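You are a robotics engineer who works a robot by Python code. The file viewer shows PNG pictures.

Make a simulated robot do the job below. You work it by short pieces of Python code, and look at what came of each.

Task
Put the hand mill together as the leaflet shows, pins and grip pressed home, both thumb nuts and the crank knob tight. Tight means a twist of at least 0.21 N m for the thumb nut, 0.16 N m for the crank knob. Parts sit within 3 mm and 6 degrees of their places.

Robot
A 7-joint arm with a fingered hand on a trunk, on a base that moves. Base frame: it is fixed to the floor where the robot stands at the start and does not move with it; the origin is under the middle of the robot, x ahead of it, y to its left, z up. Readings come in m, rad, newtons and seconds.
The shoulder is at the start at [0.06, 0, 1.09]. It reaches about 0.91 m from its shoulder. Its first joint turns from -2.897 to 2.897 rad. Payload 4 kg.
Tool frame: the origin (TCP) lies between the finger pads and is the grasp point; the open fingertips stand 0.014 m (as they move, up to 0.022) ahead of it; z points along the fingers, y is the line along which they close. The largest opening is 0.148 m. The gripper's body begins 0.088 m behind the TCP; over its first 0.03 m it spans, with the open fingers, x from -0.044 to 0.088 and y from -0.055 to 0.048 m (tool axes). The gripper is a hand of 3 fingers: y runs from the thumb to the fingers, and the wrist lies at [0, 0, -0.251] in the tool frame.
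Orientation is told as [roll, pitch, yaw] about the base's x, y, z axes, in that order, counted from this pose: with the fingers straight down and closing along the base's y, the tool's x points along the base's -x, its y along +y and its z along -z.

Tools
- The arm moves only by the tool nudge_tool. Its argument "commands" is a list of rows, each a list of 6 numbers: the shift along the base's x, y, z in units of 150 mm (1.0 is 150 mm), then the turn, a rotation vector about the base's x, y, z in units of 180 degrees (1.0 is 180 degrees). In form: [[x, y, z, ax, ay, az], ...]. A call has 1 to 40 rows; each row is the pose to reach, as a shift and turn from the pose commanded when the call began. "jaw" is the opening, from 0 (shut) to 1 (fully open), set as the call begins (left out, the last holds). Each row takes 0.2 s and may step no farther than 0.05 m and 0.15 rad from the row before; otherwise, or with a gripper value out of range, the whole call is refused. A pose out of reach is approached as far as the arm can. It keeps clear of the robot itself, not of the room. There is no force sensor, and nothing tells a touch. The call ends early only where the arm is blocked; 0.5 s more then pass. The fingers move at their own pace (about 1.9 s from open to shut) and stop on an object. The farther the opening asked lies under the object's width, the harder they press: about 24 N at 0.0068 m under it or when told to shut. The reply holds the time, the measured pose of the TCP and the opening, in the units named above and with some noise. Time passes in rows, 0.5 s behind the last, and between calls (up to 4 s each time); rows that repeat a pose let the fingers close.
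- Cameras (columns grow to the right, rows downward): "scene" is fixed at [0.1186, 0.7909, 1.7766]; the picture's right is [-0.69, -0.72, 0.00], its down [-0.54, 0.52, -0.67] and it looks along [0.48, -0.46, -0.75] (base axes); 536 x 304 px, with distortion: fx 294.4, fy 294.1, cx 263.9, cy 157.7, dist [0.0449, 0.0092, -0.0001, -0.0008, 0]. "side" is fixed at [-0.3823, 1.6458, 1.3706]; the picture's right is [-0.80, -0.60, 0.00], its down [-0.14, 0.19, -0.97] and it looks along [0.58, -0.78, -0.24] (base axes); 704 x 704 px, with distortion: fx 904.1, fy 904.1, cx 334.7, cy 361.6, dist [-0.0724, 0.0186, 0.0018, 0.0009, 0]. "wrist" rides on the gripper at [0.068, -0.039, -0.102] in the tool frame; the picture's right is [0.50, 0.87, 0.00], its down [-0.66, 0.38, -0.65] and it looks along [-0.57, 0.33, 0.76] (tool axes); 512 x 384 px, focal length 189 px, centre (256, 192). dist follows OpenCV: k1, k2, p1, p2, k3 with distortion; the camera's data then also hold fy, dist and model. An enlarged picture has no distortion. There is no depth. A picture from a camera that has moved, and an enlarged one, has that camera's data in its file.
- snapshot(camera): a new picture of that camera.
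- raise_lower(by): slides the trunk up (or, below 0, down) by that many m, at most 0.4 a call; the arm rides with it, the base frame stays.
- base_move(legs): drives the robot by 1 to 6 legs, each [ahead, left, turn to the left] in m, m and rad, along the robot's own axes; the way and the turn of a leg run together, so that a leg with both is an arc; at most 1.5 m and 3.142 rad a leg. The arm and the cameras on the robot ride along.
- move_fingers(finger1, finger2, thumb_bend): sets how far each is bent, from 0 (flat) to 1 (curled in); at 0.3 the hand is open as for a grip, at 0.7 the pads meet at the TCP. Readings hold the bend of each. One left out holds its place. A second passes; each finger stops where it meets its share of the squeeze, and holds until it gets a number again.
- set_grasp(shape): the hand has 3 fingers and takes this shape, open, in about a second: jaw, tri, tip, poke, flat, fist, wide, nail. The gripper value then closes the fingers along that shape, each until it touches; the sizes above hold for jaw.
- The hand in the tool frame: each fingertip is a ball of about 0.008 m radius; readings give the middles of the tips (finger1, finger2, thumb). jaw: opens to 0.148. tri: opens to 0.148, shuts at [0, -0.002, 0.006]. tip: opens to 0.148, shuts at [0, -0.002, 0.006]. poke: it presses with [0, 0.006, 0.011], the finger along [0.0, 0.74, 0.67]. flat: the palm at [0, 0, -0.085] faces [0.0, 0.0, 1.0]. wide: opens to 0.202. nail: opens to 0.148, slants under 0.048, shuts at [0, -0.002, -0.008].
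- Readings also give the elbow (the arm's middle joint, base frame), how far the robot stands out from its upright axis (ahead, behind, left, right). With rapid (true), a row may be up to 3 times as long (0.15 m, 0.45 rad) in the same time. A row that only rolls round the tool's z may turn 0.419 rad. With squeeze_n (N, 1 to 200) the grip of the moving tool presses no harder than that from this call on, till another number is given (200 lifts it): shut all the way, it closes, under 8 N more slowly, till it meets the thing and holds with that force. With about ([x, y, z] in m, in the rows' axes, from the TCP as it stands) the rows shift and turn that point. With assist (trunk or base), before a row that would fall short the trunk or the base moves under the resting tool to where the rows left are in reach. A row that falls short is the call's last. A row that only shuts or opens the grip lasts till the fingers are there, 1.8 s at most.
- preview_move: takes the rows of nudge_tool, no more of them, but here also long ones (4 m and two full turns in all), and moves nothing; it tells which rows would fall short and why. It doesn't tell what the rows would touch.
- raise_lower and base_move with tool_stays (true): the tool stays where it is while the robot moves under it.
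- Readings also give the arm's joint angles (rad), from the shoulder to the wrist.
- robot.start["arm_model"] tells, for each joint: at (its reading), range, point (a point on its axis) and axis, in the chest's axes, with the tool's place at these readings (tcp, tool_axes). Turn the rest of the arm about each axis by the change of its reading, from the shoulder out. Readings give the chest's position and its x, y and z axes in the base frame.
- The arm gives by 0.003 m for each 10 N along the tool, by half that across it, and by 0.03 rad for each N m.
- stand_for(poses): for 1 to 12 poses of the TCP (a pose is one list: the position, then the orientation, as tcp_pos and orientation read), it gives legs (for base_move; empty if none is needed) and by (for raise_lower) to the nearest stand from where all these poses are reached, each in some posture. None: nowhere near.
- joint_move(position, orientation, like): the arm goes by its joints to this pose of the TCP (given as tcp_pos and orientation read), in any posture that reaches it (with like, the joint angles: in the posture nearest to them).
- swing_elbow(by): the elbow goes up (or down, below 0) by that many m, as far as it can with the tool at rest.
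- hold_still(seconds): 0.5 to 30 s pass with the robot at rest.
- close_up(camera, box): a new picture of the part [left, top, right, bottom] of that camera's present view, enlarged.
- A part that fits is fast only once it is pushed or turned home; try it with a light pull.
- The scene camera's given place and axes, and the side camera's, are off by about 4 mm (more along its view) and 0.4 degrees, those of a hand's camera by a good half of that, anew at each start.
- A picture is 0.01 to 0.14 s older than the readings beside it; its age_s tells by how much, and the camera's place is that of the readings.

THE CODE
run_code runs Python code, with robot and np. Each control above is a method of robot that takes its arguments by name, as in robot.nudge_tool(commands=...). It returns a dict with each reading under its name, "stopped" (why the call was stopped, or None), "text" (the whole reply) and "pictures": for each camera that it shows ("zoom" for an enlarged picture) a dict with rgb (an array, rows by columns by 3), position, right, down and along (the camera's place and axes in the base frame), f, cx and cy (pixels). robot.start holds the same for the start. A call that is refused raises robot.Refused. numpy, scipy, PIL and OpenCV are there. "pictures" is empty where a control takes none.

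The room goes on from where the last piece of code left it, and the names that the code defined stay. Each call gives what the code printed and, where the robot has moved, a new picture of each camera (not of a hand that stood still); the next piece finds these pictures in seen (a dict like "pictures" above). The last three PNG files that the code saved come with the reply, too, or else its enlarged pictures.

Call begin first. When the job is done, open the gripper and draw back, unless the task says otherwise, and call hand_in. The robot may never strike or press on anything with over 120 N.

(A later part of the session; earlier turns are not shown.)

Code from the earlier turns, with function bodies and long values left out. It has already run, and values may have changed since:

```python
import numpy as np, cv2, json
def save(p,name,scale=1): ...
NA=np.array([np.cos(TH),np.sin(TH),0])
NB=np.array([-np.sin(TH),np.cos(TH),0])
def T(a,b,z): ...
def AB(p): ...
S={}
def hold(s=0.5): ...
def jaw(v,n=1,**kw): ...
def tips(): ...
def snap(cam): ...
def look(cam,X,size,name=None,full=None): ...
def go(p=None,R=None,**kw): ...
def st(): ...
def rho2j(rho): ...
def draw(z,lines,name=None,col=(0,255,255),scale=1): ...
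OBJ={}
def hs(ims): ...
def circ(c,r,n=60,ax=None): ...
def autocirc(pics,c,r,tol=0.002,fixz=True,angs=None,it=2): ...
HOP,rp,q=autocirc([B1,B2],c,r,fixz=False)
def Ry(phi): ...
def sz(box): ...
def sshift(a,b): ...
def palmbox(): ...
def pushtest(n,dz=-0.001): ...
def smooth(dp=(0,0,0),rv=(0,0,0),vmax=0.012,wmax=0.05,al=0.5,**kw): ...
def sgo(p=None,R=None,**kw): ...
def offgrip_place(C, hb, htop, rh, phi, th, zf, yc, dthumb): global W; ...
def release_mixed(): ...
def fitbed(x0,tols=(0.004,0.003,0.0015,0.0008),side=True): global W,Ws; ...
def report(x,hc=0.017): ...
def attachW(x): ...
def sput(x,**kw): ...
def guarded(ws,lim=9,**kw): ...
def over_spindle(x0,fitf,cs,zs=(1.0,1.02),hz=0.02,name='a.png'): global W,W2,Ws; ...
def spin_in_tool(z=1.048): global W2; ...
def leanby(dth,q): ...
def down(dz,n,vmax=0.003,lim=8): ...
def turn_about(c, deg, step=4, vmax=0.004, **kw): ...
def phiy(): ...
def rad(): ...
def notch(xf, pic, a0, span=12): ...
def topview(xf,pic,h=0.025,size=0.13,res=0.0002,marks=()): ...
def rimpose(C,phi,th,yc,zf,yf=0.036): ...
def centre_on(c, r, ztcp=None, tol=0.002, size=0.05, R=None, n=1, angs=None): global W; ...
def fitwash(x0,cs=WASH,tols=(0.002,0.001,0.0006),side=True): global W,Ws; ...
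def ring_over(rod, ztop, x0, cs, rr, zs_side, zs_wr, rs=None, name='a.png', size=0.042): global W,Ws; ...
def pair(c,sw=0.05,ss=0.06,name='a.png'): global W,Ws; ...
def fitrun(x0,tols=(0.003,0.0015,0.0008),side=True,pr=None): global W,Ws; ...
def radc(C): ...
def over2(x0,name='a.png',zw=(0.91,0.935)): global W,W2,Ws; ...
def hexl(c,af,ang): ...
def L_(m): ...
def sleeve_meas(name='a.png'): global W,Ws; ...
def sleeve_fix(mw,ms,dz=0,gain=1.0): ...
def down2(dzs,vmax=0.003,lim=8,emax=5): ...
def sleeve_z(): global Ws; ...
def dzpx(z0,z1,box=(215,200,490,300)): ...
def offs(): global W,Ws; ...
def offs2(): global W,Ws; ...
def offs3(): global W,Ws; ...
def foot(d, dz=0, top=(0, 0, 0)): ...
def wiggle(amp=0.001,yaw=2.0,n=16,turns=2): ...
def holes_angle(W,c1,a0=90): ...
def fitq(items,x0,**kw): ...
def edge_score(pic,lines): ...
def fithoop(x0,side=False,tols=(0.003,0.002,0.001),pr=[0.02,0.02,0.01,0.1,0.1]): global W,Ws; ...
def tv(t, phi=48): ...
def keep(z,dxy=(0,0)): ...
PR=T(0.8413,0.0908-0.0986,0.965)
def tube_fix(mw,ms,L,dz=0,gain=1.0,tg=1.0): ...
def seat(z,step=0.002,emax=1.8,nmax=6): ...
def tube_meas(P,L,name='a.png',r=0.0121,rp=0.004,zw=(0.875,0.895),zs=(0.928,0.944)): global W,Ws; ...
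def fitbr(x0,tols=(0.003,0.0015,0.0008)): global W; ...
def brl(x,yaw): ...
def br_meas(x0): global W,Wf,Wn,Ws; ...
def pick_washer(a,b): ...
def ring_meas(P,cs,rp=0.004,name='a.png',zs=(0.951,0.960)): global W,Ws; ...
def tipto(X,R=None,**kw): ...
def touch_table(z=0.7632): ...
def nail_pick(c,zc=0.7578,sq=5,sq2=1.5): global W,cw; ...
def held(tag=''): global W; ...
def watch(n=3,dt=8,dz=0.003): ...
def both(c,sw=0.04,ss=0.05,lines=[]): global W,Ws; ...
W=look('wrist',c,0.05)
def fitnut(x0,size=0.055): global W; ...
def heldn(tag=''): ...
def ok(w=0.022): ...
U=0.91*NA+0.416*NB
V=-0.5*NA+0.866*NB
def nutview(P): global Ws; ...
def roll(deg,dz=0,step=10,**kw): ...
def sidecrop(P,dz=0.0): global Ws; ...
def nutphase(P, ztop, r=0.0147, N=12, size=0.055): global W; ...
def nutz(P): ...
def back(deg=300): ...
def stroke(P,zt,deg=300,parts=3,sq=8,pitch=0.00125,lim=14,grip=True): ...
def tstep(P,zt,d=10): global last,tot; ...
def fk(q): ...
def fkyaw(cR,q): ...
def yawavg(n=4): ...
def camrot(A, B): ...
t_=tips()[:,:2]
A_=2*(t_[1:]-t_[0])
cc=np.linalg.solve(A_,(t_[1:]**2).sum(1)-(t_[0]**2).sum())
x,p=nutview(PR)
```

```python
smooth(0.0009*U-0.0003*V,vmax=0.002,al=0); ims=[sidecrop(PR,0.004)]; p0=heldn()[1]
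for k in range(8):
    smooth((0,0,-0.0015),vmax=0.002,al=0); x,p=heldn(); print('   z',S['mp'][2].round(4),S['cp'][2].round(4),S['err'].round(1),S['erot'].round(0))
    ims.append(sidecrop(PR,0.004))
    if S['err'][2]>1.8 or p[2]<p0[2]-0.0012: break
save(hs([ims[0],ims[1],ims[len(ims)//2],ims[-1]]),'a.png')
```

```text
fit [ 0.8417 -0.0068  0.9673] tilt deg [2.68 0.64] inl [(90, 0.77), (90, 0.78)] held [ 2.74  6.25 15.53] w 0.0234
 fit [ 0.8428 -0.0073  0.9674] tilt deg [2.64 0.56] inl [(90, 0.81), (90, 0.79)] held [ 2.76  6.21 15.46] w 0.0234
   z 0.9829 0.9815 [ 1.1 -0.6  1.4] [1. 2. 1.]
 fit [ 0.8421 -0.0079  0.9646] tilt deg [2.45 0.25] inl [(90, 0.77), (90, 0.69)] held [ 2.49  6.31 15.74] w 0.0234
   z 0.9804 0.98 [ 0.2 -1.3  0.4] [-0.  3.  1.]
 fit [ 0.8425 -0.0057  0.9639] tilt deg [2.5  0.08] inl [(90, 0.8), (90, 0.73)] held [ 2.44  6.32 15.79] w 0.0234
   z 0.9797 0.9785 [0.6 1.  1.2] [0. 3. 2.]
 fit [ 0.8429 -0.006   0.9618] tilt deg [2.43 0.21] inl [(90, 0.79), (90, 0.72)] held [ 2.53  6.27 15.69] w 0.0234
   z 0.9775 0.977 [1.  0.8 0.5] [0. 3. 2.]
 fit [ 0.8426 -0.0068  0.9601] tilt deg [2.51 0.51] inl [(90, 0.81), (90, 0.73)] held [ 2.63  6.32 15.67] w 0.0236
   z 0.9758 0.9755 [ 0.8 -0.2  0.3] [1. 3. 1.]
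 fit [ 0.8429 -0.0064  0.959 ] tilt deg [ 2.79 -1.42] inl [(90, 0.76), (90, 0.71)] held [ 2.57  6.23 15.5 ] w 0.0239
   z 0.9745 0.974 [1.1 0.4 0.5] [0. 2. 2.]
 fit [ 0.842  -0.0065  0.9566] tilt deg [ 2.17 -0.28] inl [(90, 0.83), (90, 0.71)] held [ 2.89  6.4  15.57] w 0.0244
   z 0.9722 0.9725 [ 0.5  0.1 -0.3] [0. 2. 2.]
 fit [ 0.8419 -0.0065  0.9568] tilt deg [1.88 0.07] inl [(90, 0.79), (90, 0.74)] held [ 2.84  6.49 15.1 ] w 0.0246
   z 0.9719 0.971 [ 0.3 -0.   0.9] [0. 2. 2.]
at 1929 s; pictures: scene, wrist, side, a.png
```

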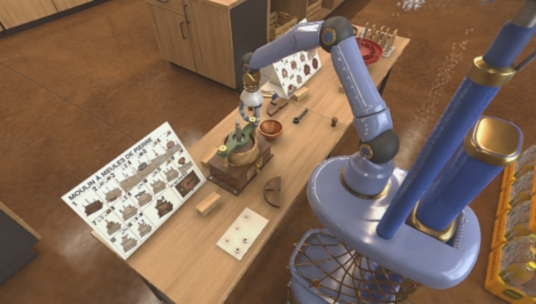

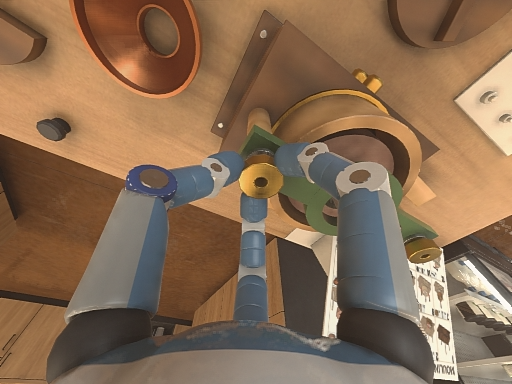

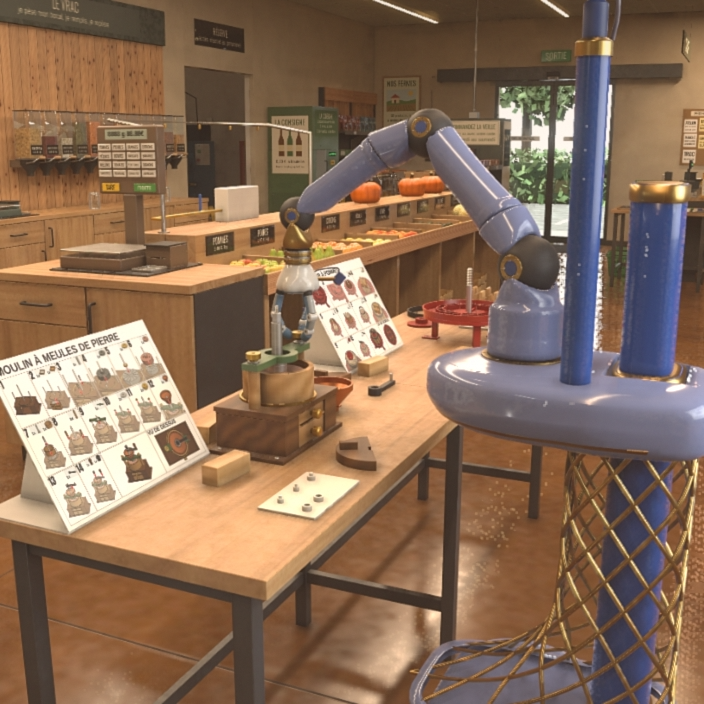

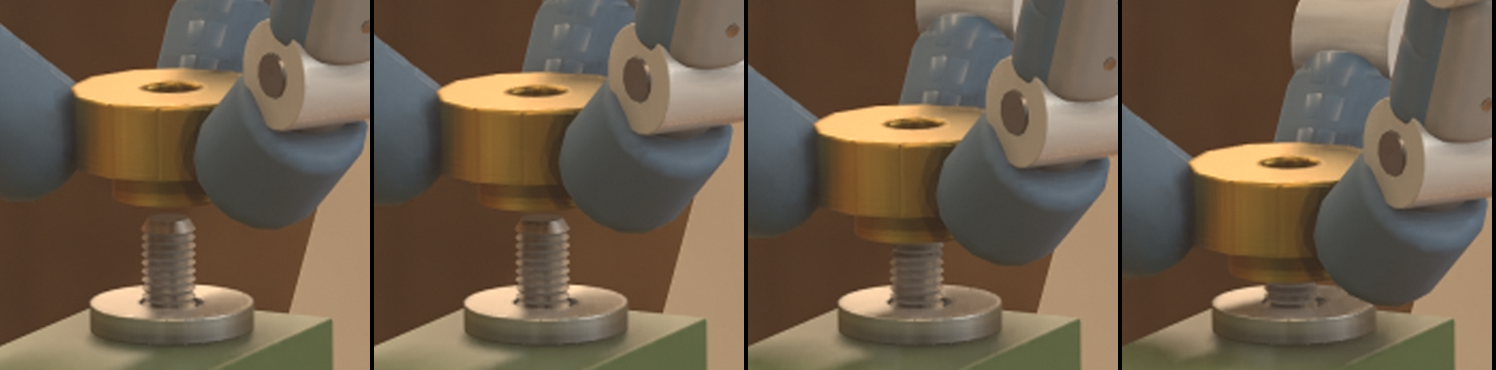

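```python
jaw(rho2j(0.031),squeeze_n=200); hold(); zt=0.973
ph=nutphase(PR,zt); d=ph[2]-S['mp']; d[2]=0; print(ph[:2],AB(ph[2]),AB(d)); smooth(d+[0,0,0.001],vmax=0.003,al=0.5); jaw(rho2j(0.029))
ph=nutphase(PR,zt); roll(75+((ph[1]-75-14+15)%30-15),0,step=20); 
def recentre(P,zt,ztcp):
    ph=nutphase(P,zt); d=ph[2]-S['mp']; d[2]=ztcp-S['mp'][2]; print('recentre',ph[:2],(AB(d)*1e3).round(1)); smooth(d,vmax=0.002,al=0); return ph
recentre(PR,zt,0.973); st(); im0=sidecrop(PR,0.004)
jaw(0,squeeze_n=8); hold(); smooth((0,0,-0.0015),al=0)
zt,i2=stroke(PR,zt,300,3,grip=False); save(hs([im0]+i2),'a.png'); print(zt)
```

```text
(np.float64(21.25), np.float64(21.2)) [ 0.8419 -0.0069  0.973 ] [-0.0029  0.0061  0.    ]
recentre (np.float64(20.25), np.float64(12.5)) [-0.4  1.   0.8]
t 1934.6 ab [ 0.84   -0.0055  0.9725] err [-1.3  0.3 -0.7] [-3.  3.  5.] yaw 1.178 w 0.042 q [0.588, 0.756, 0.702, 1.614, -0.565, 0.988, -2.442]
grip 0.0238 20.0 12.5 0.11 [-0.2 -1.4  0.8] [-4.  4.  4.]
   57 z 0.9714 [-0.  -0.9  0.1] [-0.  0. -6.] q7 -0.929 phase 13.25 16.4 0.13 w 0.0234
   -43 z 0.9709 [ 0.5 -2.  -0. ] [-1. -2. -5.] q7 0.576 phase 3.25 16.3 0.1 w 0.0243
   -143 z 0.9714 [-0.3 -1.   0.8] [-5.  1. -5.] q7 2.089 phase 25.0 18.0 0.21 w 0.0236
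RESISTS
0.9719583333333331
at 1944 s; pictures: scene, wrist, side, a.png
```

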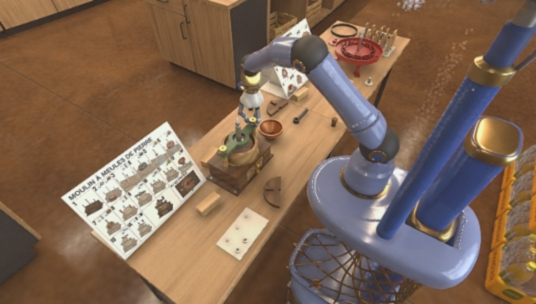

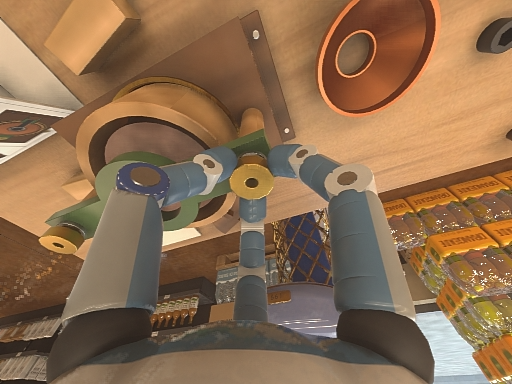

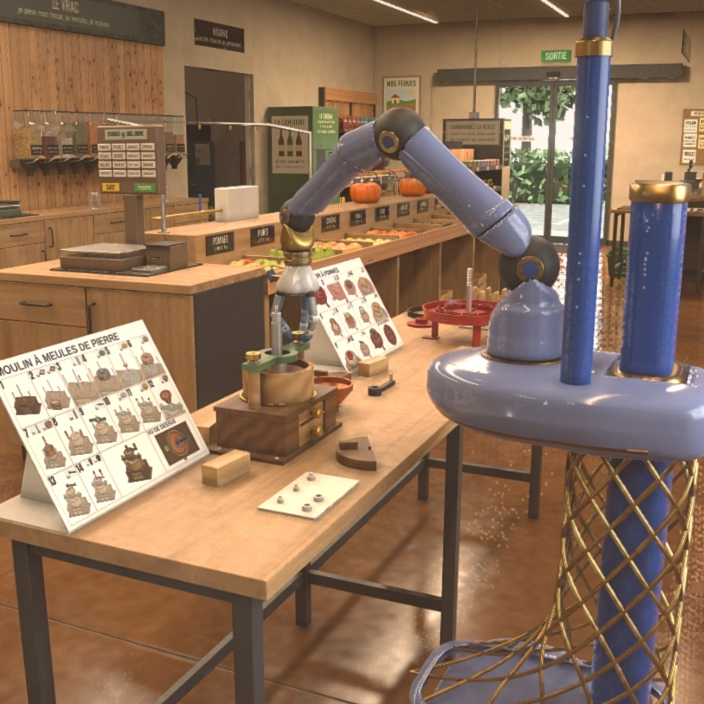

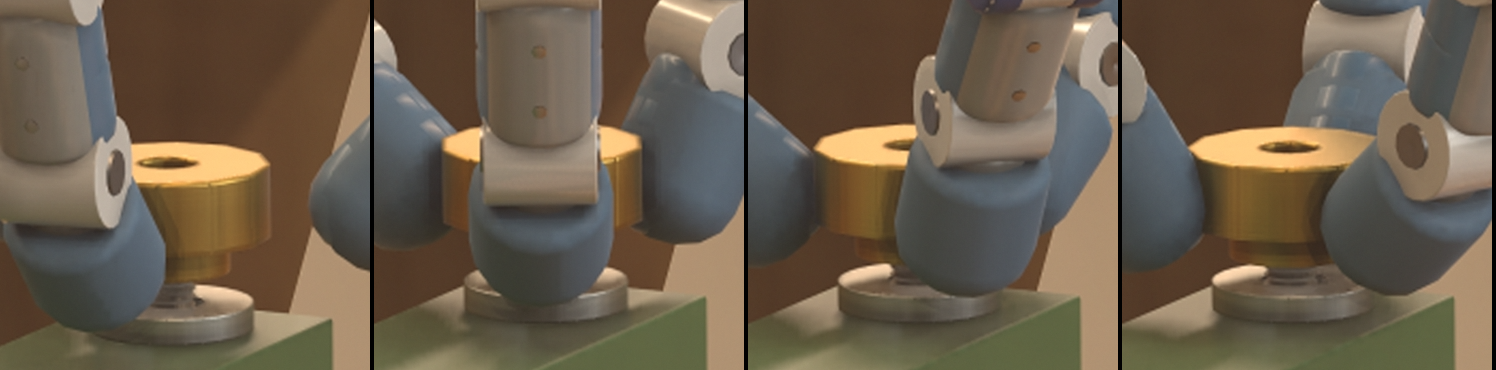

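```python
def stroke(P,zt,deg=300,parts=3,sq=8,pitch=0.00125,lim=14,grip=True,slip=11):
    if grip: jaw(0,squeeze_n=sq); hold()
    ph0=nutphase(P,zt); print('grip',S['grip_width'],ph0[0],ph0[1],ph0[3],S['err'].round(1),S['erot'].round(0)); out=[]
    for k in range(parts):
        r=roll(-deg/parts,-pitch*deg/parts/360,step=12); zt-=pitch*deg/parts/360; ph=nutphase(P,zt)
        print('  ',round(phiy()),'z',S['mp'][2].round(4),S['err'].round(1),S['erot'].round(0),'q7',S['joint angles'][6],'phase',ph[0],ph[1],ph[3],'w',S['grip_width']); out.append(sidecrop(P))
        if r['stopped'] or S['erot'][2]>lim or abs((ph[1]-ph0[1]+15)%30-15)>slip: print('RESISTS'); return zt,out,False
    return zt,out,True
def nextstroke(P,zt,phi0=157):
    jaw(rho2j(0.029),squeeze_n=200); ph=nutphase(P,zt); cur=phiy(); d=(phi0-cur)%360; d+=((ph[1]-d-14+15)%30-15); roll(d,0,step=22); recentre(P,zt,zt-0.0005)
ims=[]
for i in range(3):
    nextstroke(PR,zt); zt,i2,good=stroke(PR,zt,300,3); ims.append(i2[-1])
    if not good: break
save(hs(ims),'a.png'); print(zt)
```

```text
recentre (np.float64(24.25), np.float64(12.8)) [-0.5 -0.7  0.7]
grip 0.0251 24.25 13.1 0.1 [ 0.5 -0.9 -0.3] [-4.  4. -2.]
   61 z 0.971 [ 0.7 -1.5  0. ] [-2.  1. -2.] q7 -0.991 phase 16.75 15.6 0.17 w 0.023
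   -39 z 0.9709 [ 0.8 -0.9  0.3] [ 2.  1. -5.] q7 0.511 phase 7.25 16.3 0.18 w 0.0245
   -139 z 0.9696 [ 0.4 -1.1 -0.7] [-0.  1. -3.] q7 2.023 phase 28.25 17.2 0.09 w 0.0236
recentre (np.float64(28.0), np.float64(14.4)) [ 1.5  0.7 -0.1]
grip 0.0249 27.75 14.3 0.17 [-1.2 -1.7 -0.1] [-2.  2.  0.]
   63 z 0.9696 [-0.1 -1.2 -0.3] [-1. -3. -2.] q7 -1.023 phase 18.0 14.7 0.16 w 0.0241
   -37 z 0.9692 [-1.9 -1.  -0.3] [ 5.  3. -4.] q7 0.48 phase 9.25 16.0 0.15 w 0.0245
   -137 z 0.9692 [ 0.1 -0.1  0. ] [-0. -1. -2.] q7 1.991 phase 0.5 17.2 0.21 w 0.0241
recentre (np.float64(0.25), np.float64(14.2)) [-1.3 -0.6 -0.1]
grip 0.0232 0.25 14.3 0.06 [-0.1 -0.3  0.5] [-3.  3.  1.]
   66 z 0.9688 [ 0.  -0.8  0.1] [-0. -0. -2.] q7 -1.065 phase 22.25 16.4 0.18 w 0.0236
   -34 z 0.9691 [ 0.1 -0.5  0.7] [ 6.  1. -1.] q7 0.435 phase 11.0 15.1 0.17 w 0.0227
   -134 z 0.9675 [ 0.1 -1.1 -0.5] [-3. -3.  0.] q7 1.963 phase 2.25 16.3 0.14 w 0.0246
0.9688333333333327
at 1985 s; pictures: scene, wrist, side, a.png
```

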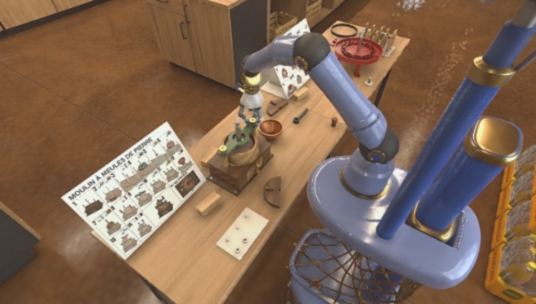

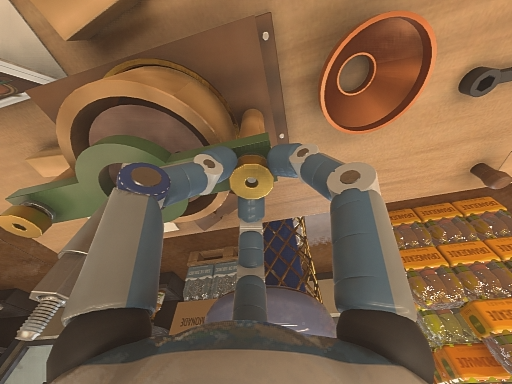

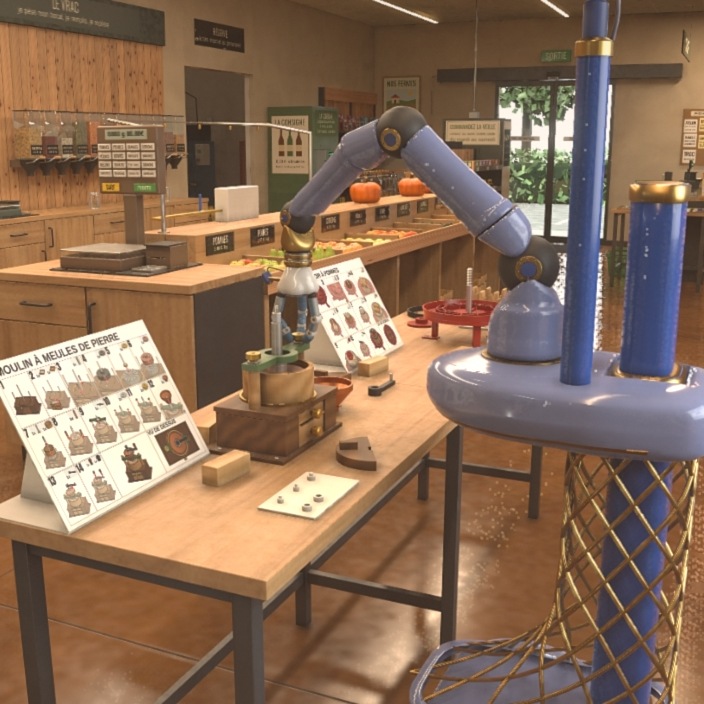

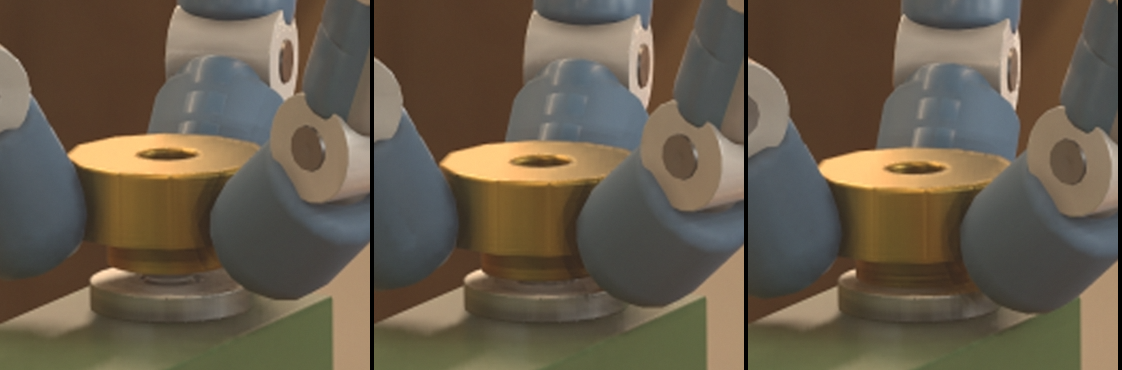

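```python
nextstroke(PR,zt); smooth((0,0,0.9675-S['mp'][2]),al=0); jaw(0,squeeze_n=200); hold(); zt=0.9685
ph=nutphase(PR,zt); print('grip',S['grip_width'],ph[0],ph[1],S['err'].round(1),S['erot'].round(0)); last=ph[0]; tot=0; es=[]; lag=0
for k in range(29):
    dn=tstep(PR,zt); es.append(S['erot'][2]); lag=lag+1 if dn<3 else 0
    if np.mean(es[-2:])>11.5 or lag>=2: break
save(hs([draw(W,[]),sidecrop(PR)]),'a.png')
```

```text
recentre (np.float64(2.25), np.float64(14.7)) [-0.1  0.5 -0.9]
grip 0.0265 0.25 13.0 [-0.8  0.3  0.2] [-3.  4. -1.]
157.5 erot [-0.2  3.6  4.3] q7 -2.442 nut turned 9.75 tot 9.75 rel 13.0 0.14 w 0.0266 err [ 0.3 -0.1 -0.9]
147.3 erot [1.  3.  0.8] q7 -2.29 nut turned 10.5 tot 20.25 rel 12.7 0.11 w 0.0267 err [-0.5 -0.1 -0.3]
137.2 erot [ 1.8  2.4 -0.4] q7 -2.138 nut turned 10.75 tot 31.0 rel 12.0 0.13 w 0.0267 err [0.2 0.2 0. ]
127.3 erot [ 3.8 -0.1  0.5] q7 -1.986 nut turned 11.0 tot 42.0 rel 11.0 0.04 w 0.0267 err [ 0.5  1.  -0.1]
117.5 erot [ 1.6 -0.8  4.5] q7 -1.84 nut turned 7.25 tot 49.25 rel 13.5 0.12 w 0.0268 err [-0.8  0.2 -0.5]
107.4 erot [1.9 1.  2.4] q7 -1.686 nut turned 10.0 tot 59.25 rel 13.6 0.15 w 0.0268 err [-0.3  0.9 -0.8]
97.4 erot [1.1 0.1 3.1] q7 -1.536 nut turned 10.25 tot 69.5 rel 13.3 0.18 w 0.0268 err [0.2 0.3 0.4]
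87.3 erot [ 0.6 -3.1  1.8] q7 -1.386 nut turned 11.5 tot 81.0 rel 11.9 0.15 w 0.0268 err [1.  0.4 0.7]
77.3 erot [ 0.9 -4.5  0.7] q7 -1.232 nut turned 9.0 tot 90.0 rel 13.0 0.17 w 0.0271 err [1.2 0.  0.6]
67.3 erot [3.  1.8 1.2] q7 -1.086 nut turned 10.5 tot 100.5 rel 12.4 0.2 w 0.0271 err [ 1.   0.4 -0.4]
57.4 erot [1.2 0.4 2.2] q7 -0.937 nut turned 8.75 tot 109.25 rel 13.6 0.13 w 0.0268 err [ 1.7 -0.2 -0. ]
47.2 erot [ 0.4 -1.3 -0.6] q7 -0.782 nut turned 11.5 tot 120.75 rel 12.3 0.21 w 0.0268 err [ 1.6 -0.  -0.9]
37.2 erot [ 1.7 -0.6 -0.8] q7 -0.634 nut turned 9.25 tot 130.0 rel 13.1 0.18 w 0.0267 err [ 1.9 -0.9  0.2]
27.3 erot [-1.6 -6.3  1.7] q7 -0.487 nut turned 10.0 tot 140.0 rel 12.9 0.18 w 0.0268 err [ 2.4 -1.2  0.1]
17.3 erot [ 3.  -6.4  0.7] q7 -0.337 nut turned 10.5 tot 150.5 rel 12.5 0.17 w 0.0268 err [ 2.5 -0.9  0.5]
7.2 erot [ 4.7 -0.9 -0.8] q7 -0.188 nut turned 9.75 tot 160.25 rel 12.8 0.21 w 0.0268 err [ 2.6 -1.6 -0.5]
-2.7 erot [ 0.2 -6.2  1.8] q7 -0.038 nut turned 9.75 tot 170.0 rel 12.9 0.2 w 0.0268 err [ 1.6 -1.9 -0.4]
-12.7 erot [-3.   0.7  1.2] q7 0.117 nut turned 10.0 tot 180.0 rel 12.9 0.18 w 0.0268 err [ 2.1 -1.7 -0.1]
-22.7 erot [ 2.  -0.   0.5] q7 0.262 nut turned 9.0 tot 189.0 rel 14.0 0.16 w 0.0268 err [ 0.7 -2.3  0.1]
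-32.6 erot [-2.3 -5.2  2.7] q7 0.414 nut turned 10.0 tot 199.0 rel 13.9 0.14 w 0.0268 err [ 1.  -2.4  0.1]
-42.7 erot [-0.3 -2.6  2. ] q7 0.564 nut turned 9.25 tot 208.25 rel 14.7 0.15 w 0.0267 err [ 1.4 -2.5 -0.2]
-52.6 erot [-6.6 -2.7  3.6] q7 0.717 nut turned 9.25 tot 217.5 rel 15.3 0.09 w 0.0267 err [ 1.  -3.   0.8]
-62.8 erot [-2.1  1.2 -0.5] q7 0.867 nut turned 9.25 tot 226.75 rel 16.3 0.2 w 0.0264 err [ 0.1 -3.1  1.1]
-72.7 erot [-3.3 -5.8  1.9] q7 1.016 nut turned 7.5 tot 234.25 rel 18.7 0.21 w 0.0263 err [-1.3 -1.9  0.8]
-82.7 erot [-2.1 -1.9  0.5] q7 1.189 nut turned 3.5 tot 237.75 rel 25.2 0.17 w 0.0263 err [-2.3 -2.9  1. ]
-92.6 erot [-1.5 -1.1  2.9] q7 1.339 nut turned 4.75 tot 242.5 rel 0.3 0.16 w 0.0263 err [-2.1 -1.6  0.9]
-102.4 erot [-3.5  3.3  6.9] q7 1.489 nut turned 11.5 tot 254.0 rel 28.6 0.15 w 0.026 err [-2.5  0.8  0.3]
-112.5 erot [ 0.2 -0.   4.9] q7 1.639 nut turned 9.25 tot 263.25 rel 29.5 0.11 w 0.026 err [-2.   0.2  1.2]
-122.4 erot [1.8 3.3 5.7] q7 1.787 nut turned 9.75 tot 273.0 rel 29.7 0.11 w 0.0259 err [-1.8  1.   0.8]
at 2015 s; pictures: scene, wrist, side, a.png
```

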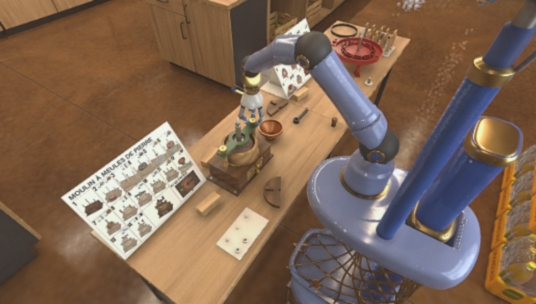

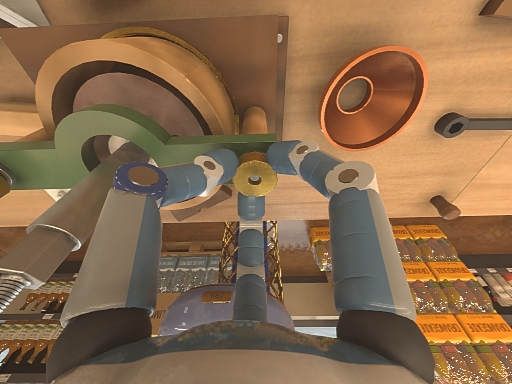

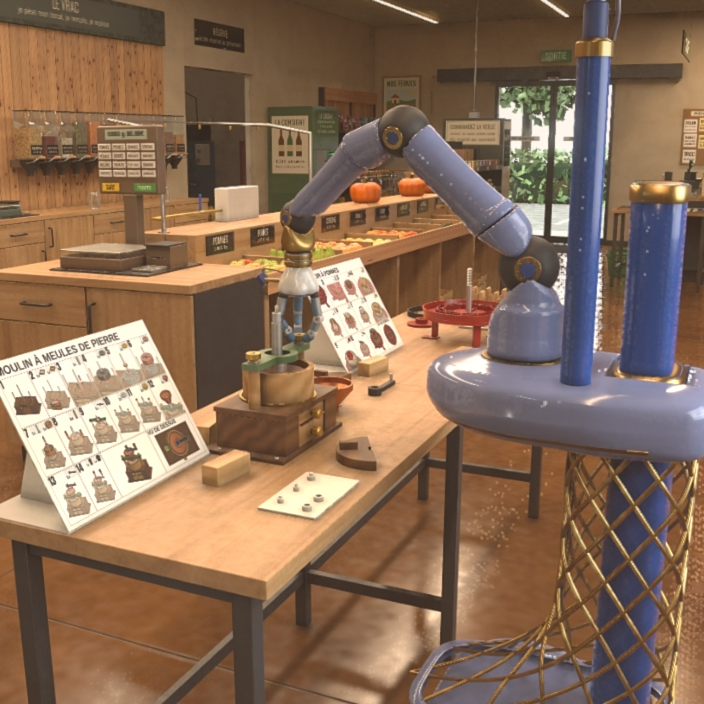

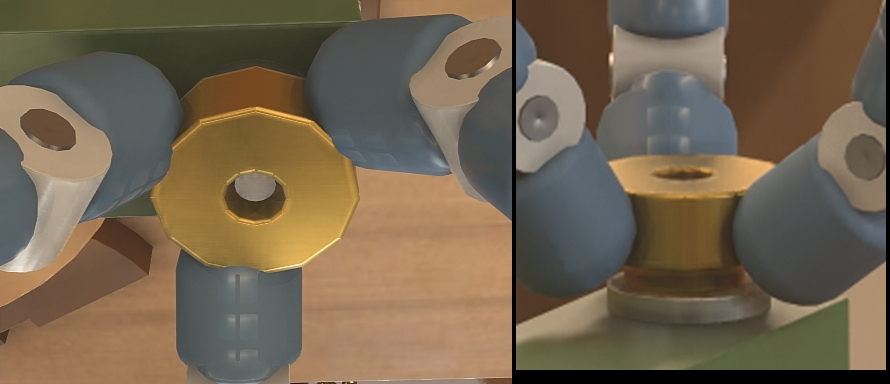

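```python
def springback(rho=0.029):
    q0=S['joint angles'][6]; A=snap('wrist'); jaw(rho2j(rho),squeeze_n=200); hold(); B=snap('wrist'); cr=camrot(A,B); print('springback',cr,'q7',round(S['joint angles'][6]-q0,3),'-> N m',round(-cr[0][2]/30,2))
springback()
nextstroke(PR,zt,120); roll(-3,0,step=3); smooth((0,0,0.967-S['mp'][2]),al=0); jaw(0,squeeze_n=200); hold()
ph=nutphase(PR,zt); print('grip',S['grip_width'],ph[0],ph[1],S['err'].round(1),S['erot'].round(0)); last=ph[0]; tot=0; es=[]; lag=0
for k in range(24):
    dn=tstep(PR,zt,5); es.append(S['erot'][2]); lag=lag+1 if dn<1.5 else 0
    if (np.mean(es[-2:])>13.5 and k>4) or lag>=7: break
springback(); ph=nutphase(PR,zt); print(ph[0],last)
save(hs([draw(W,[]),sidecrop(PR)]),'a.png')
```

```text
springback (array([ 1. , -2.4, -5.8]), array([ 1.3, -1.8,  0.4]), 200) q7 0.002 -> N m 0.19
recentre (np.float64(27.25), np.float64(13.5)) [ 0.8 -0.3  0.1]
grip 0.0247 28.0 17.2 [-0.1 -0.4  2.2] [-1.  4.  3.]
125.8 erot [-1.1  3.4  2.3] q7 -1.963 nut turned 0.75 tot 0.75 rel 21.5 0.15 w 0.0246 err [0.3 0.4 1. ]
120.9 erot [-1.   3.8  4.7] q7 -1.89 nut turned 0.0 tot 0.75 rel 26.3 0.13 w 0.0245 err [1.3 0.1 1.4]
116.3 erot [-0.3  3.7 10.9] q7 -1.82 nut turned 0.75 tot 1.5 rel 0.2 0.11 w 0.025 err [1.  0.3 1.4]
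111.2 erot [1.4 4.6 9.5] q7 -1.745 nut turned 6.5 tot 8.0 rel 28.8 0.2 w 0.0249 err [0.9 0.9 1.2]
106.2 erot [-0.1  5.9 10.6] q7 -1.67 nut turned 5.75 tot 13.75 rel 28.0 0.17 w 0.0245 err [0.9 0.7 0.7]
101.4 erot [ 0.7  4.  12.6] q7 -1.599 nut turned 4.5 tot 18.25 rel 28.4 0.21 w 0.0247 err [1.4 0.3 1.3]
96.3 erot [ 3.7  5.4 10.7] q7 -1.524 nut turned 5.75 tot 24.0 rel 27.7 0.19 w 0.0248 err [ 1.  -0.1  1.2]
91.5 erot [ 3.4  6.4 14.6] q7 -1.45 nut turned 4.5 tot 28.5 rel 28.0 0.18 w 0.0251 err [1.1 0.4 0.8]
86.5 erot [ 4.   6.1 15.4] q7 -1.379 nut turned 6.25 tot 34.75 rel 26.7 0.24 w 0.025 err [1.4 0.3 1.5]
springback (array([-0.1, -0.9, -9.5]), array([-0.4, -1. ,  0.3]), 125) q7 0.009 -> N m 0.32
24.25 23.25
at 2033 s; pictures: scene, wrist, side, a.png
```

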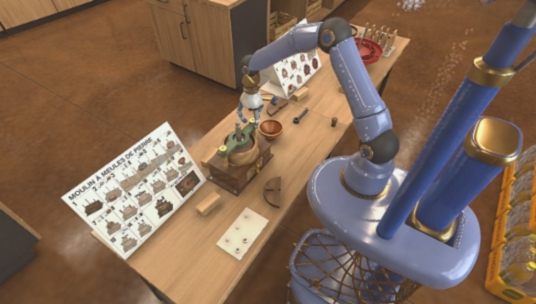

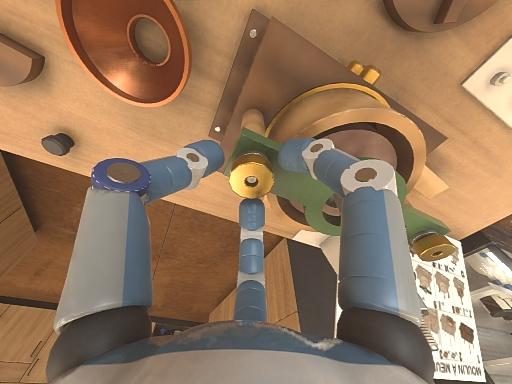

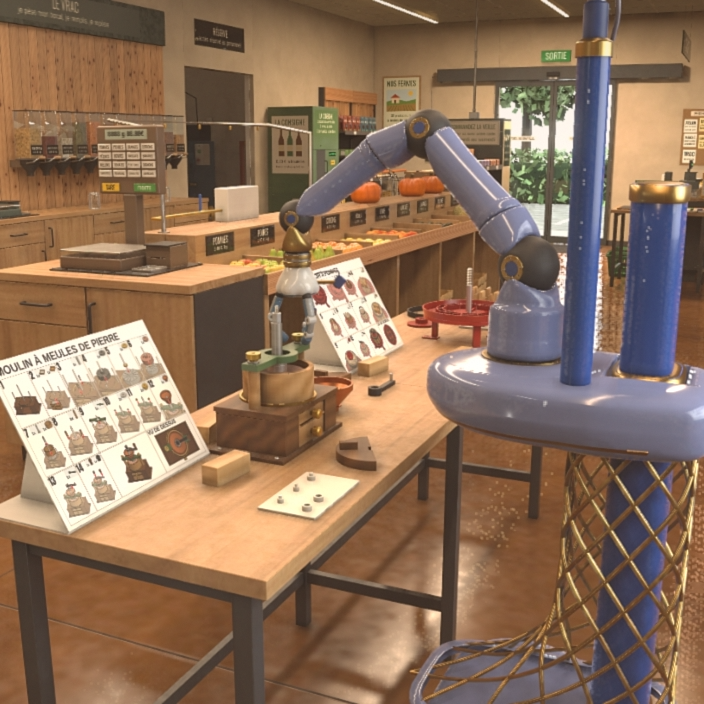

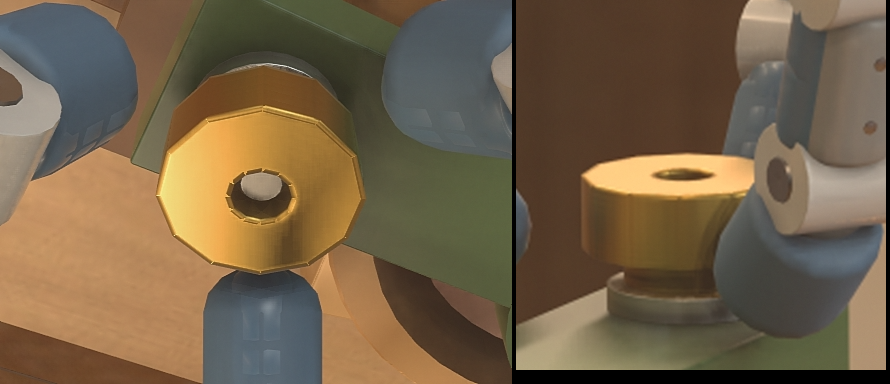

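```python
nextstroke(PR,zt,120); roll(-3,0,step=3); smooth((0,0,0.967-S['mp'][2]),al=0); jaw(0,squeeze_n=200); hold()
ph=nutphase(PR,zt); print('grip',S['grip_width'],ph[0],ph[1],S['err'].round(1),S['erot'].round(0)); last=ph[0]; tot=0; lag=0
for k in range(10):
    dn=tstep(PR,zt,5); lag=lag+1 if dn<1.5 else 0
    if tot>18 or lag>=7: break
springback(); ph=nutphase(PR,zt); print(ph[0],last)
smooth((0,0,0.04),vmax=0.012,al=0.8); go(T(0.80,-0.08,1.03),Ry(90))
Ws=look('side',T(0.8413,0.09,0.96),0.16,'a.png')
```

```text
recentre (np.float64(25.25), np.float64(14.5)) [-0.4  0.   1.7]
grip 0.0261 24.0 16.4 [-0.3  0.5  2.1] [2. 4. 4.]
122.7 erot [0.3 2.5 7.2] q7 -1.922 nut turned -0.25 tot -0.25 rel 21.5 0.17 w 0.0261 err [1.2 0.5 1.7]
118.0 erot [-1.4  0.6 12.1] q7 -1.848 nut turned 0.75 tot 0.5 rel 25.5 0.1 w 0.0258 err [1.9 0.1 2.3]
113.1 erot [-3.1 -1.  13.6] q7 -1.775 nut turned -0.25 tot 0.25 rel 0.6 0.11 w 0.0257 err [ 2.6 -0.1  2.4]
108.0 erot [ 0.7 -1.4 11.5] q7 -1.698 nut turned 4.5 tot 4.75 rel 1.3 0.18 w 0.0257 err [2.7 0.7 1.8]
103.3 erot [-0.9 -1.9 17.4] q7 -1.628 nut turned 5.75 tot 10.5 rel 0.2 0.18 w 0.0257 err [2.6 0.1 1.3]
98.1 erot [ 4.5  0.2 14.2] q7 -1.559 nut turned 5.25 tot 15.75 rel 0.1 0.17 w 0.0257 err [ 1.3 -0.3  1.7]
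93.5 erot [ 2.8  2.  20.1] q7 -1.485 nut turned 2.75 tot 18.5 rel 2.0 0.11 w 0.0257 err [ 1.6 -0.3  2.4]
springback (array([ -0.1,  -0.2, -17.9]), array([-2.6,  0.9,  0.6]), 123) q7 0.014 -> N m 0.6
4.0 5.5
at 2047 s; pictures: scene, wrist, side, a.png
```

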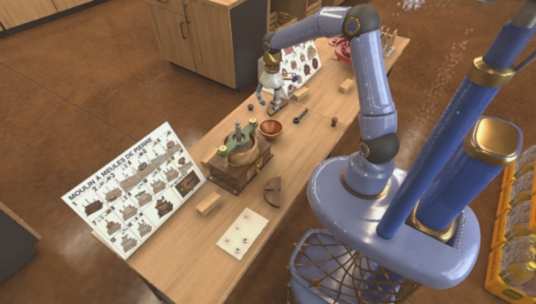

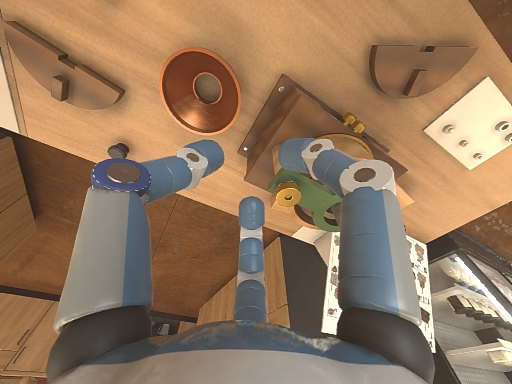

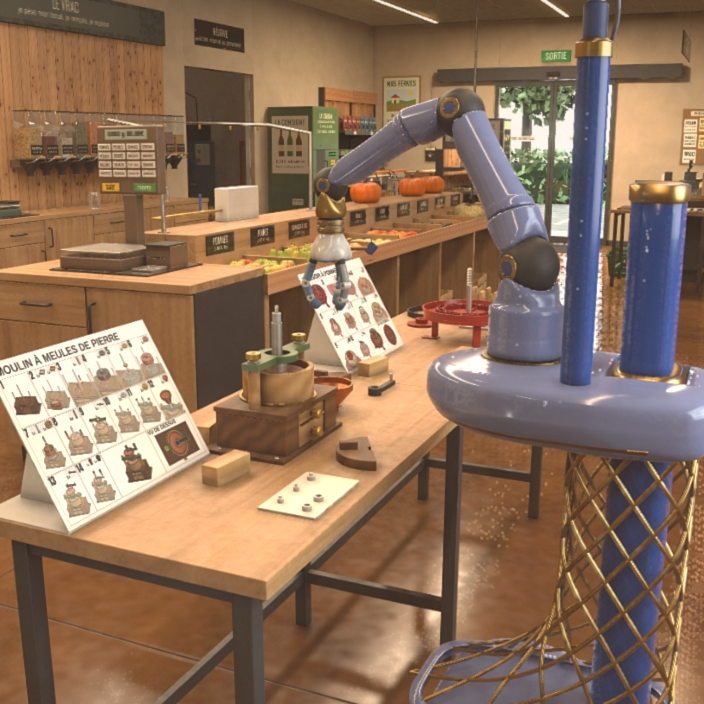

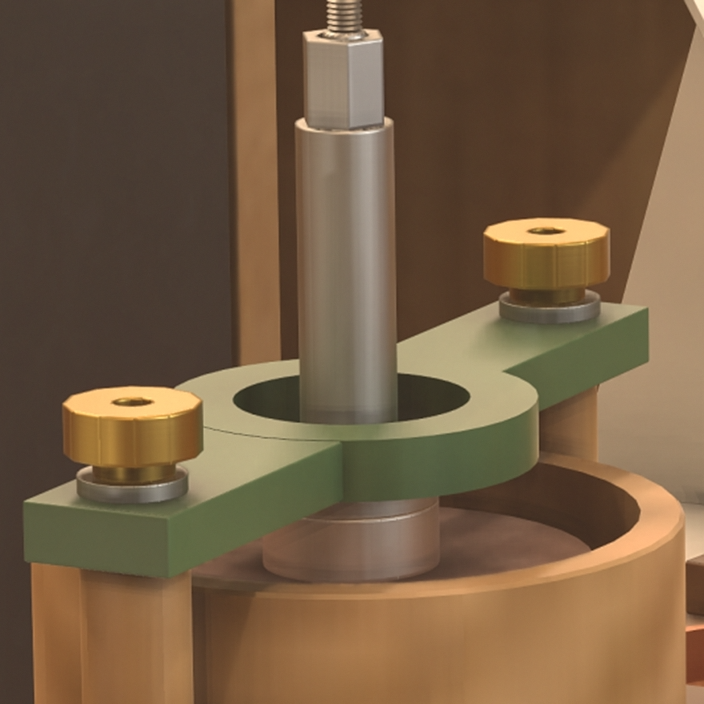

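```python
print(AB(HOP)); jaw(rho2j(0.08),squeeze_n=200); go(T(0.8374,-0.1485,0.96),Ry(90)); 
A=look('wrist',HOP-[0,0,0.02],0.16); A0=snap('wrist')
go(T(0.74,-0.24,0.95),Ry(150)); B=look('wrist',HOP-[0,0,0.03],0.16)
save(hs([draw(A,[],scale=1.4),draw(B,[],scale=1.4)]),'a.png'); Ws=look('side',HOP-[0,0,0.03],0.16,'b.png'); Wc=look('scene',HOP-[0,0,0.03],0.2,'c.png')
```

```text
[ 0.8374 -0.1485  0.8283]
at 2052 s; pictures: scene, wrist, side, a.png, b.png, c.png
```

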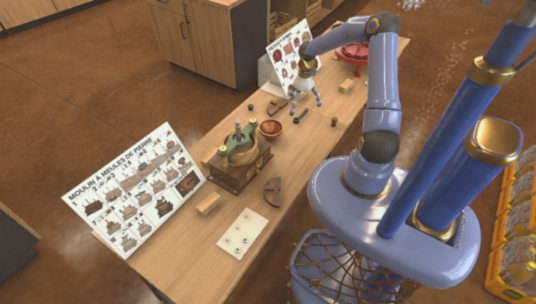

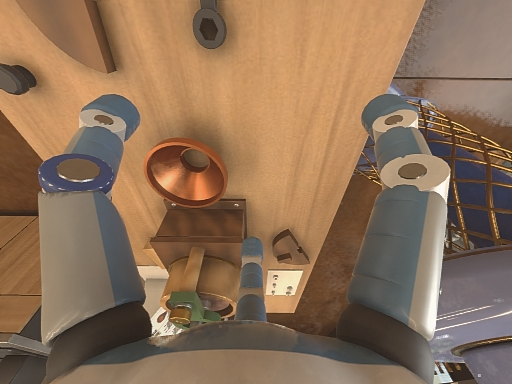

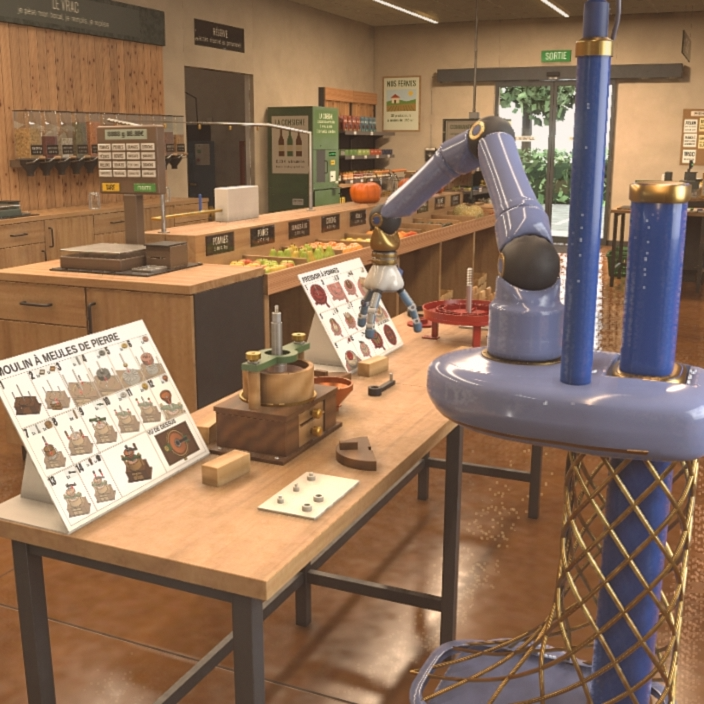

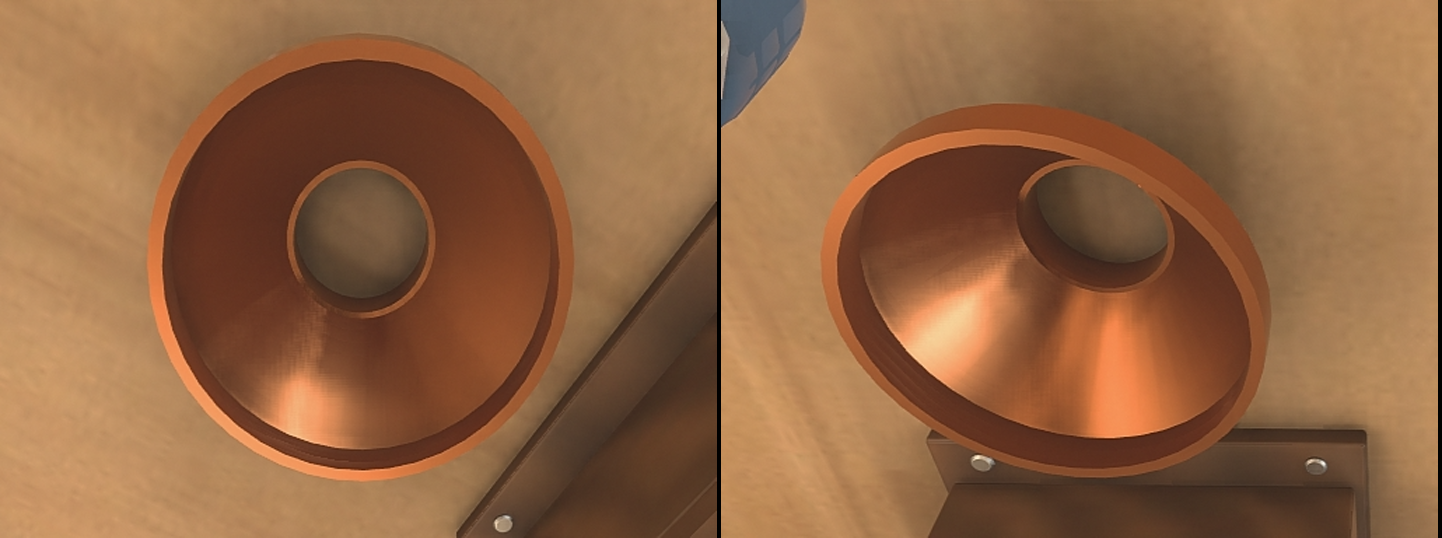

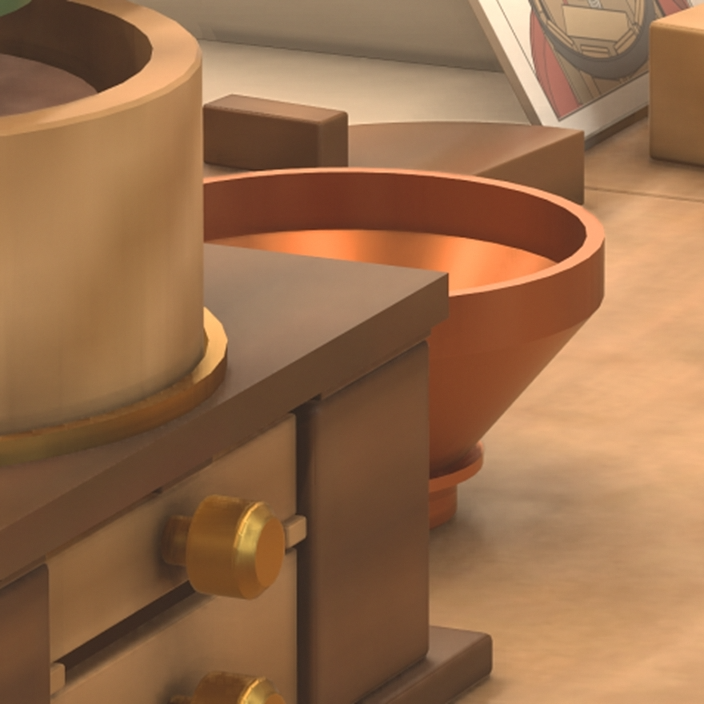

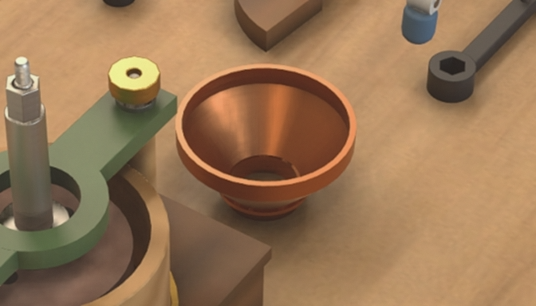

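```python
c,r_,q_=autocirc([A,B],HOP,0.059,tol=0.003,fixz=False); print(AB(c),r_,q_)
c2,r2,q2=autocirc([A,B],c,0.054,tol=0.002,fixz=True); print(AB(c2),r2,q2)
c3,r3,q3=autocirc([A],np.r_[c[:2],0.7606],0.0225,tol=0.003,fixz=True); print(AB(c3),r3,q3)
HOP=c
go(T(0.80,-0.18,0.95),Ry(90)); go(HOP+[0,0,0.06],Ry(90)); go(HOP+[0,0,0.025],Ry(90),step=0.012)
c=centre_on(HOP,r_,HOP[2]+0.008,size=0.15,tol=0.003); c=centre_on(c,r_,HOP[2]-0.0015,size=0.15,tol=0.002); st()
W=look('wrist',c,0.17); c_,rr_,q_=autocirc([W],c,r_,tol=0.002); print('in tool',W['mR'].T@(c_-W['mp']),rr_); save(draw(W,[circ(c_,rr_)],scale=1.5),'a.png')
Ws=look('side',HOP-[0,0,0.0],0.2,'b.png')
```

```text
[ 0.8395 -0.1466  0.8252] 0.05992359386528123 0.9005524861878453
[ 0.8395 -0.1466  0.8252] 0.05585287817399435 0.9779005524861878
[ 0.8393 -0.1467  0.7606] 0.022330035071554448 0.6593406593406593
circle [ 0.8387 -0.1472  0.8252] 0.0601 0.92 off [-1.3 -0.6  0. ]
circle [ 0.8387 -0.1481  0.8252] 0.0601 0.96 off [-0.6 -0.9  0. ]
t 2058.1 ab [ 0.8394 -0.1478  0.8251] err [1.7 0.3 0.7] [-1. -2. -1.] yaw -0.002 w 0.1432 q [0.588, 1.021, 0.321, 1.468, -0.419, 0.721, -1.656]
in tool [-0.0004  0.0003 -0.0001] 0.060560874121220076
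at 2058 s; pictures: scene, wrist, side, a.png, b.png
```

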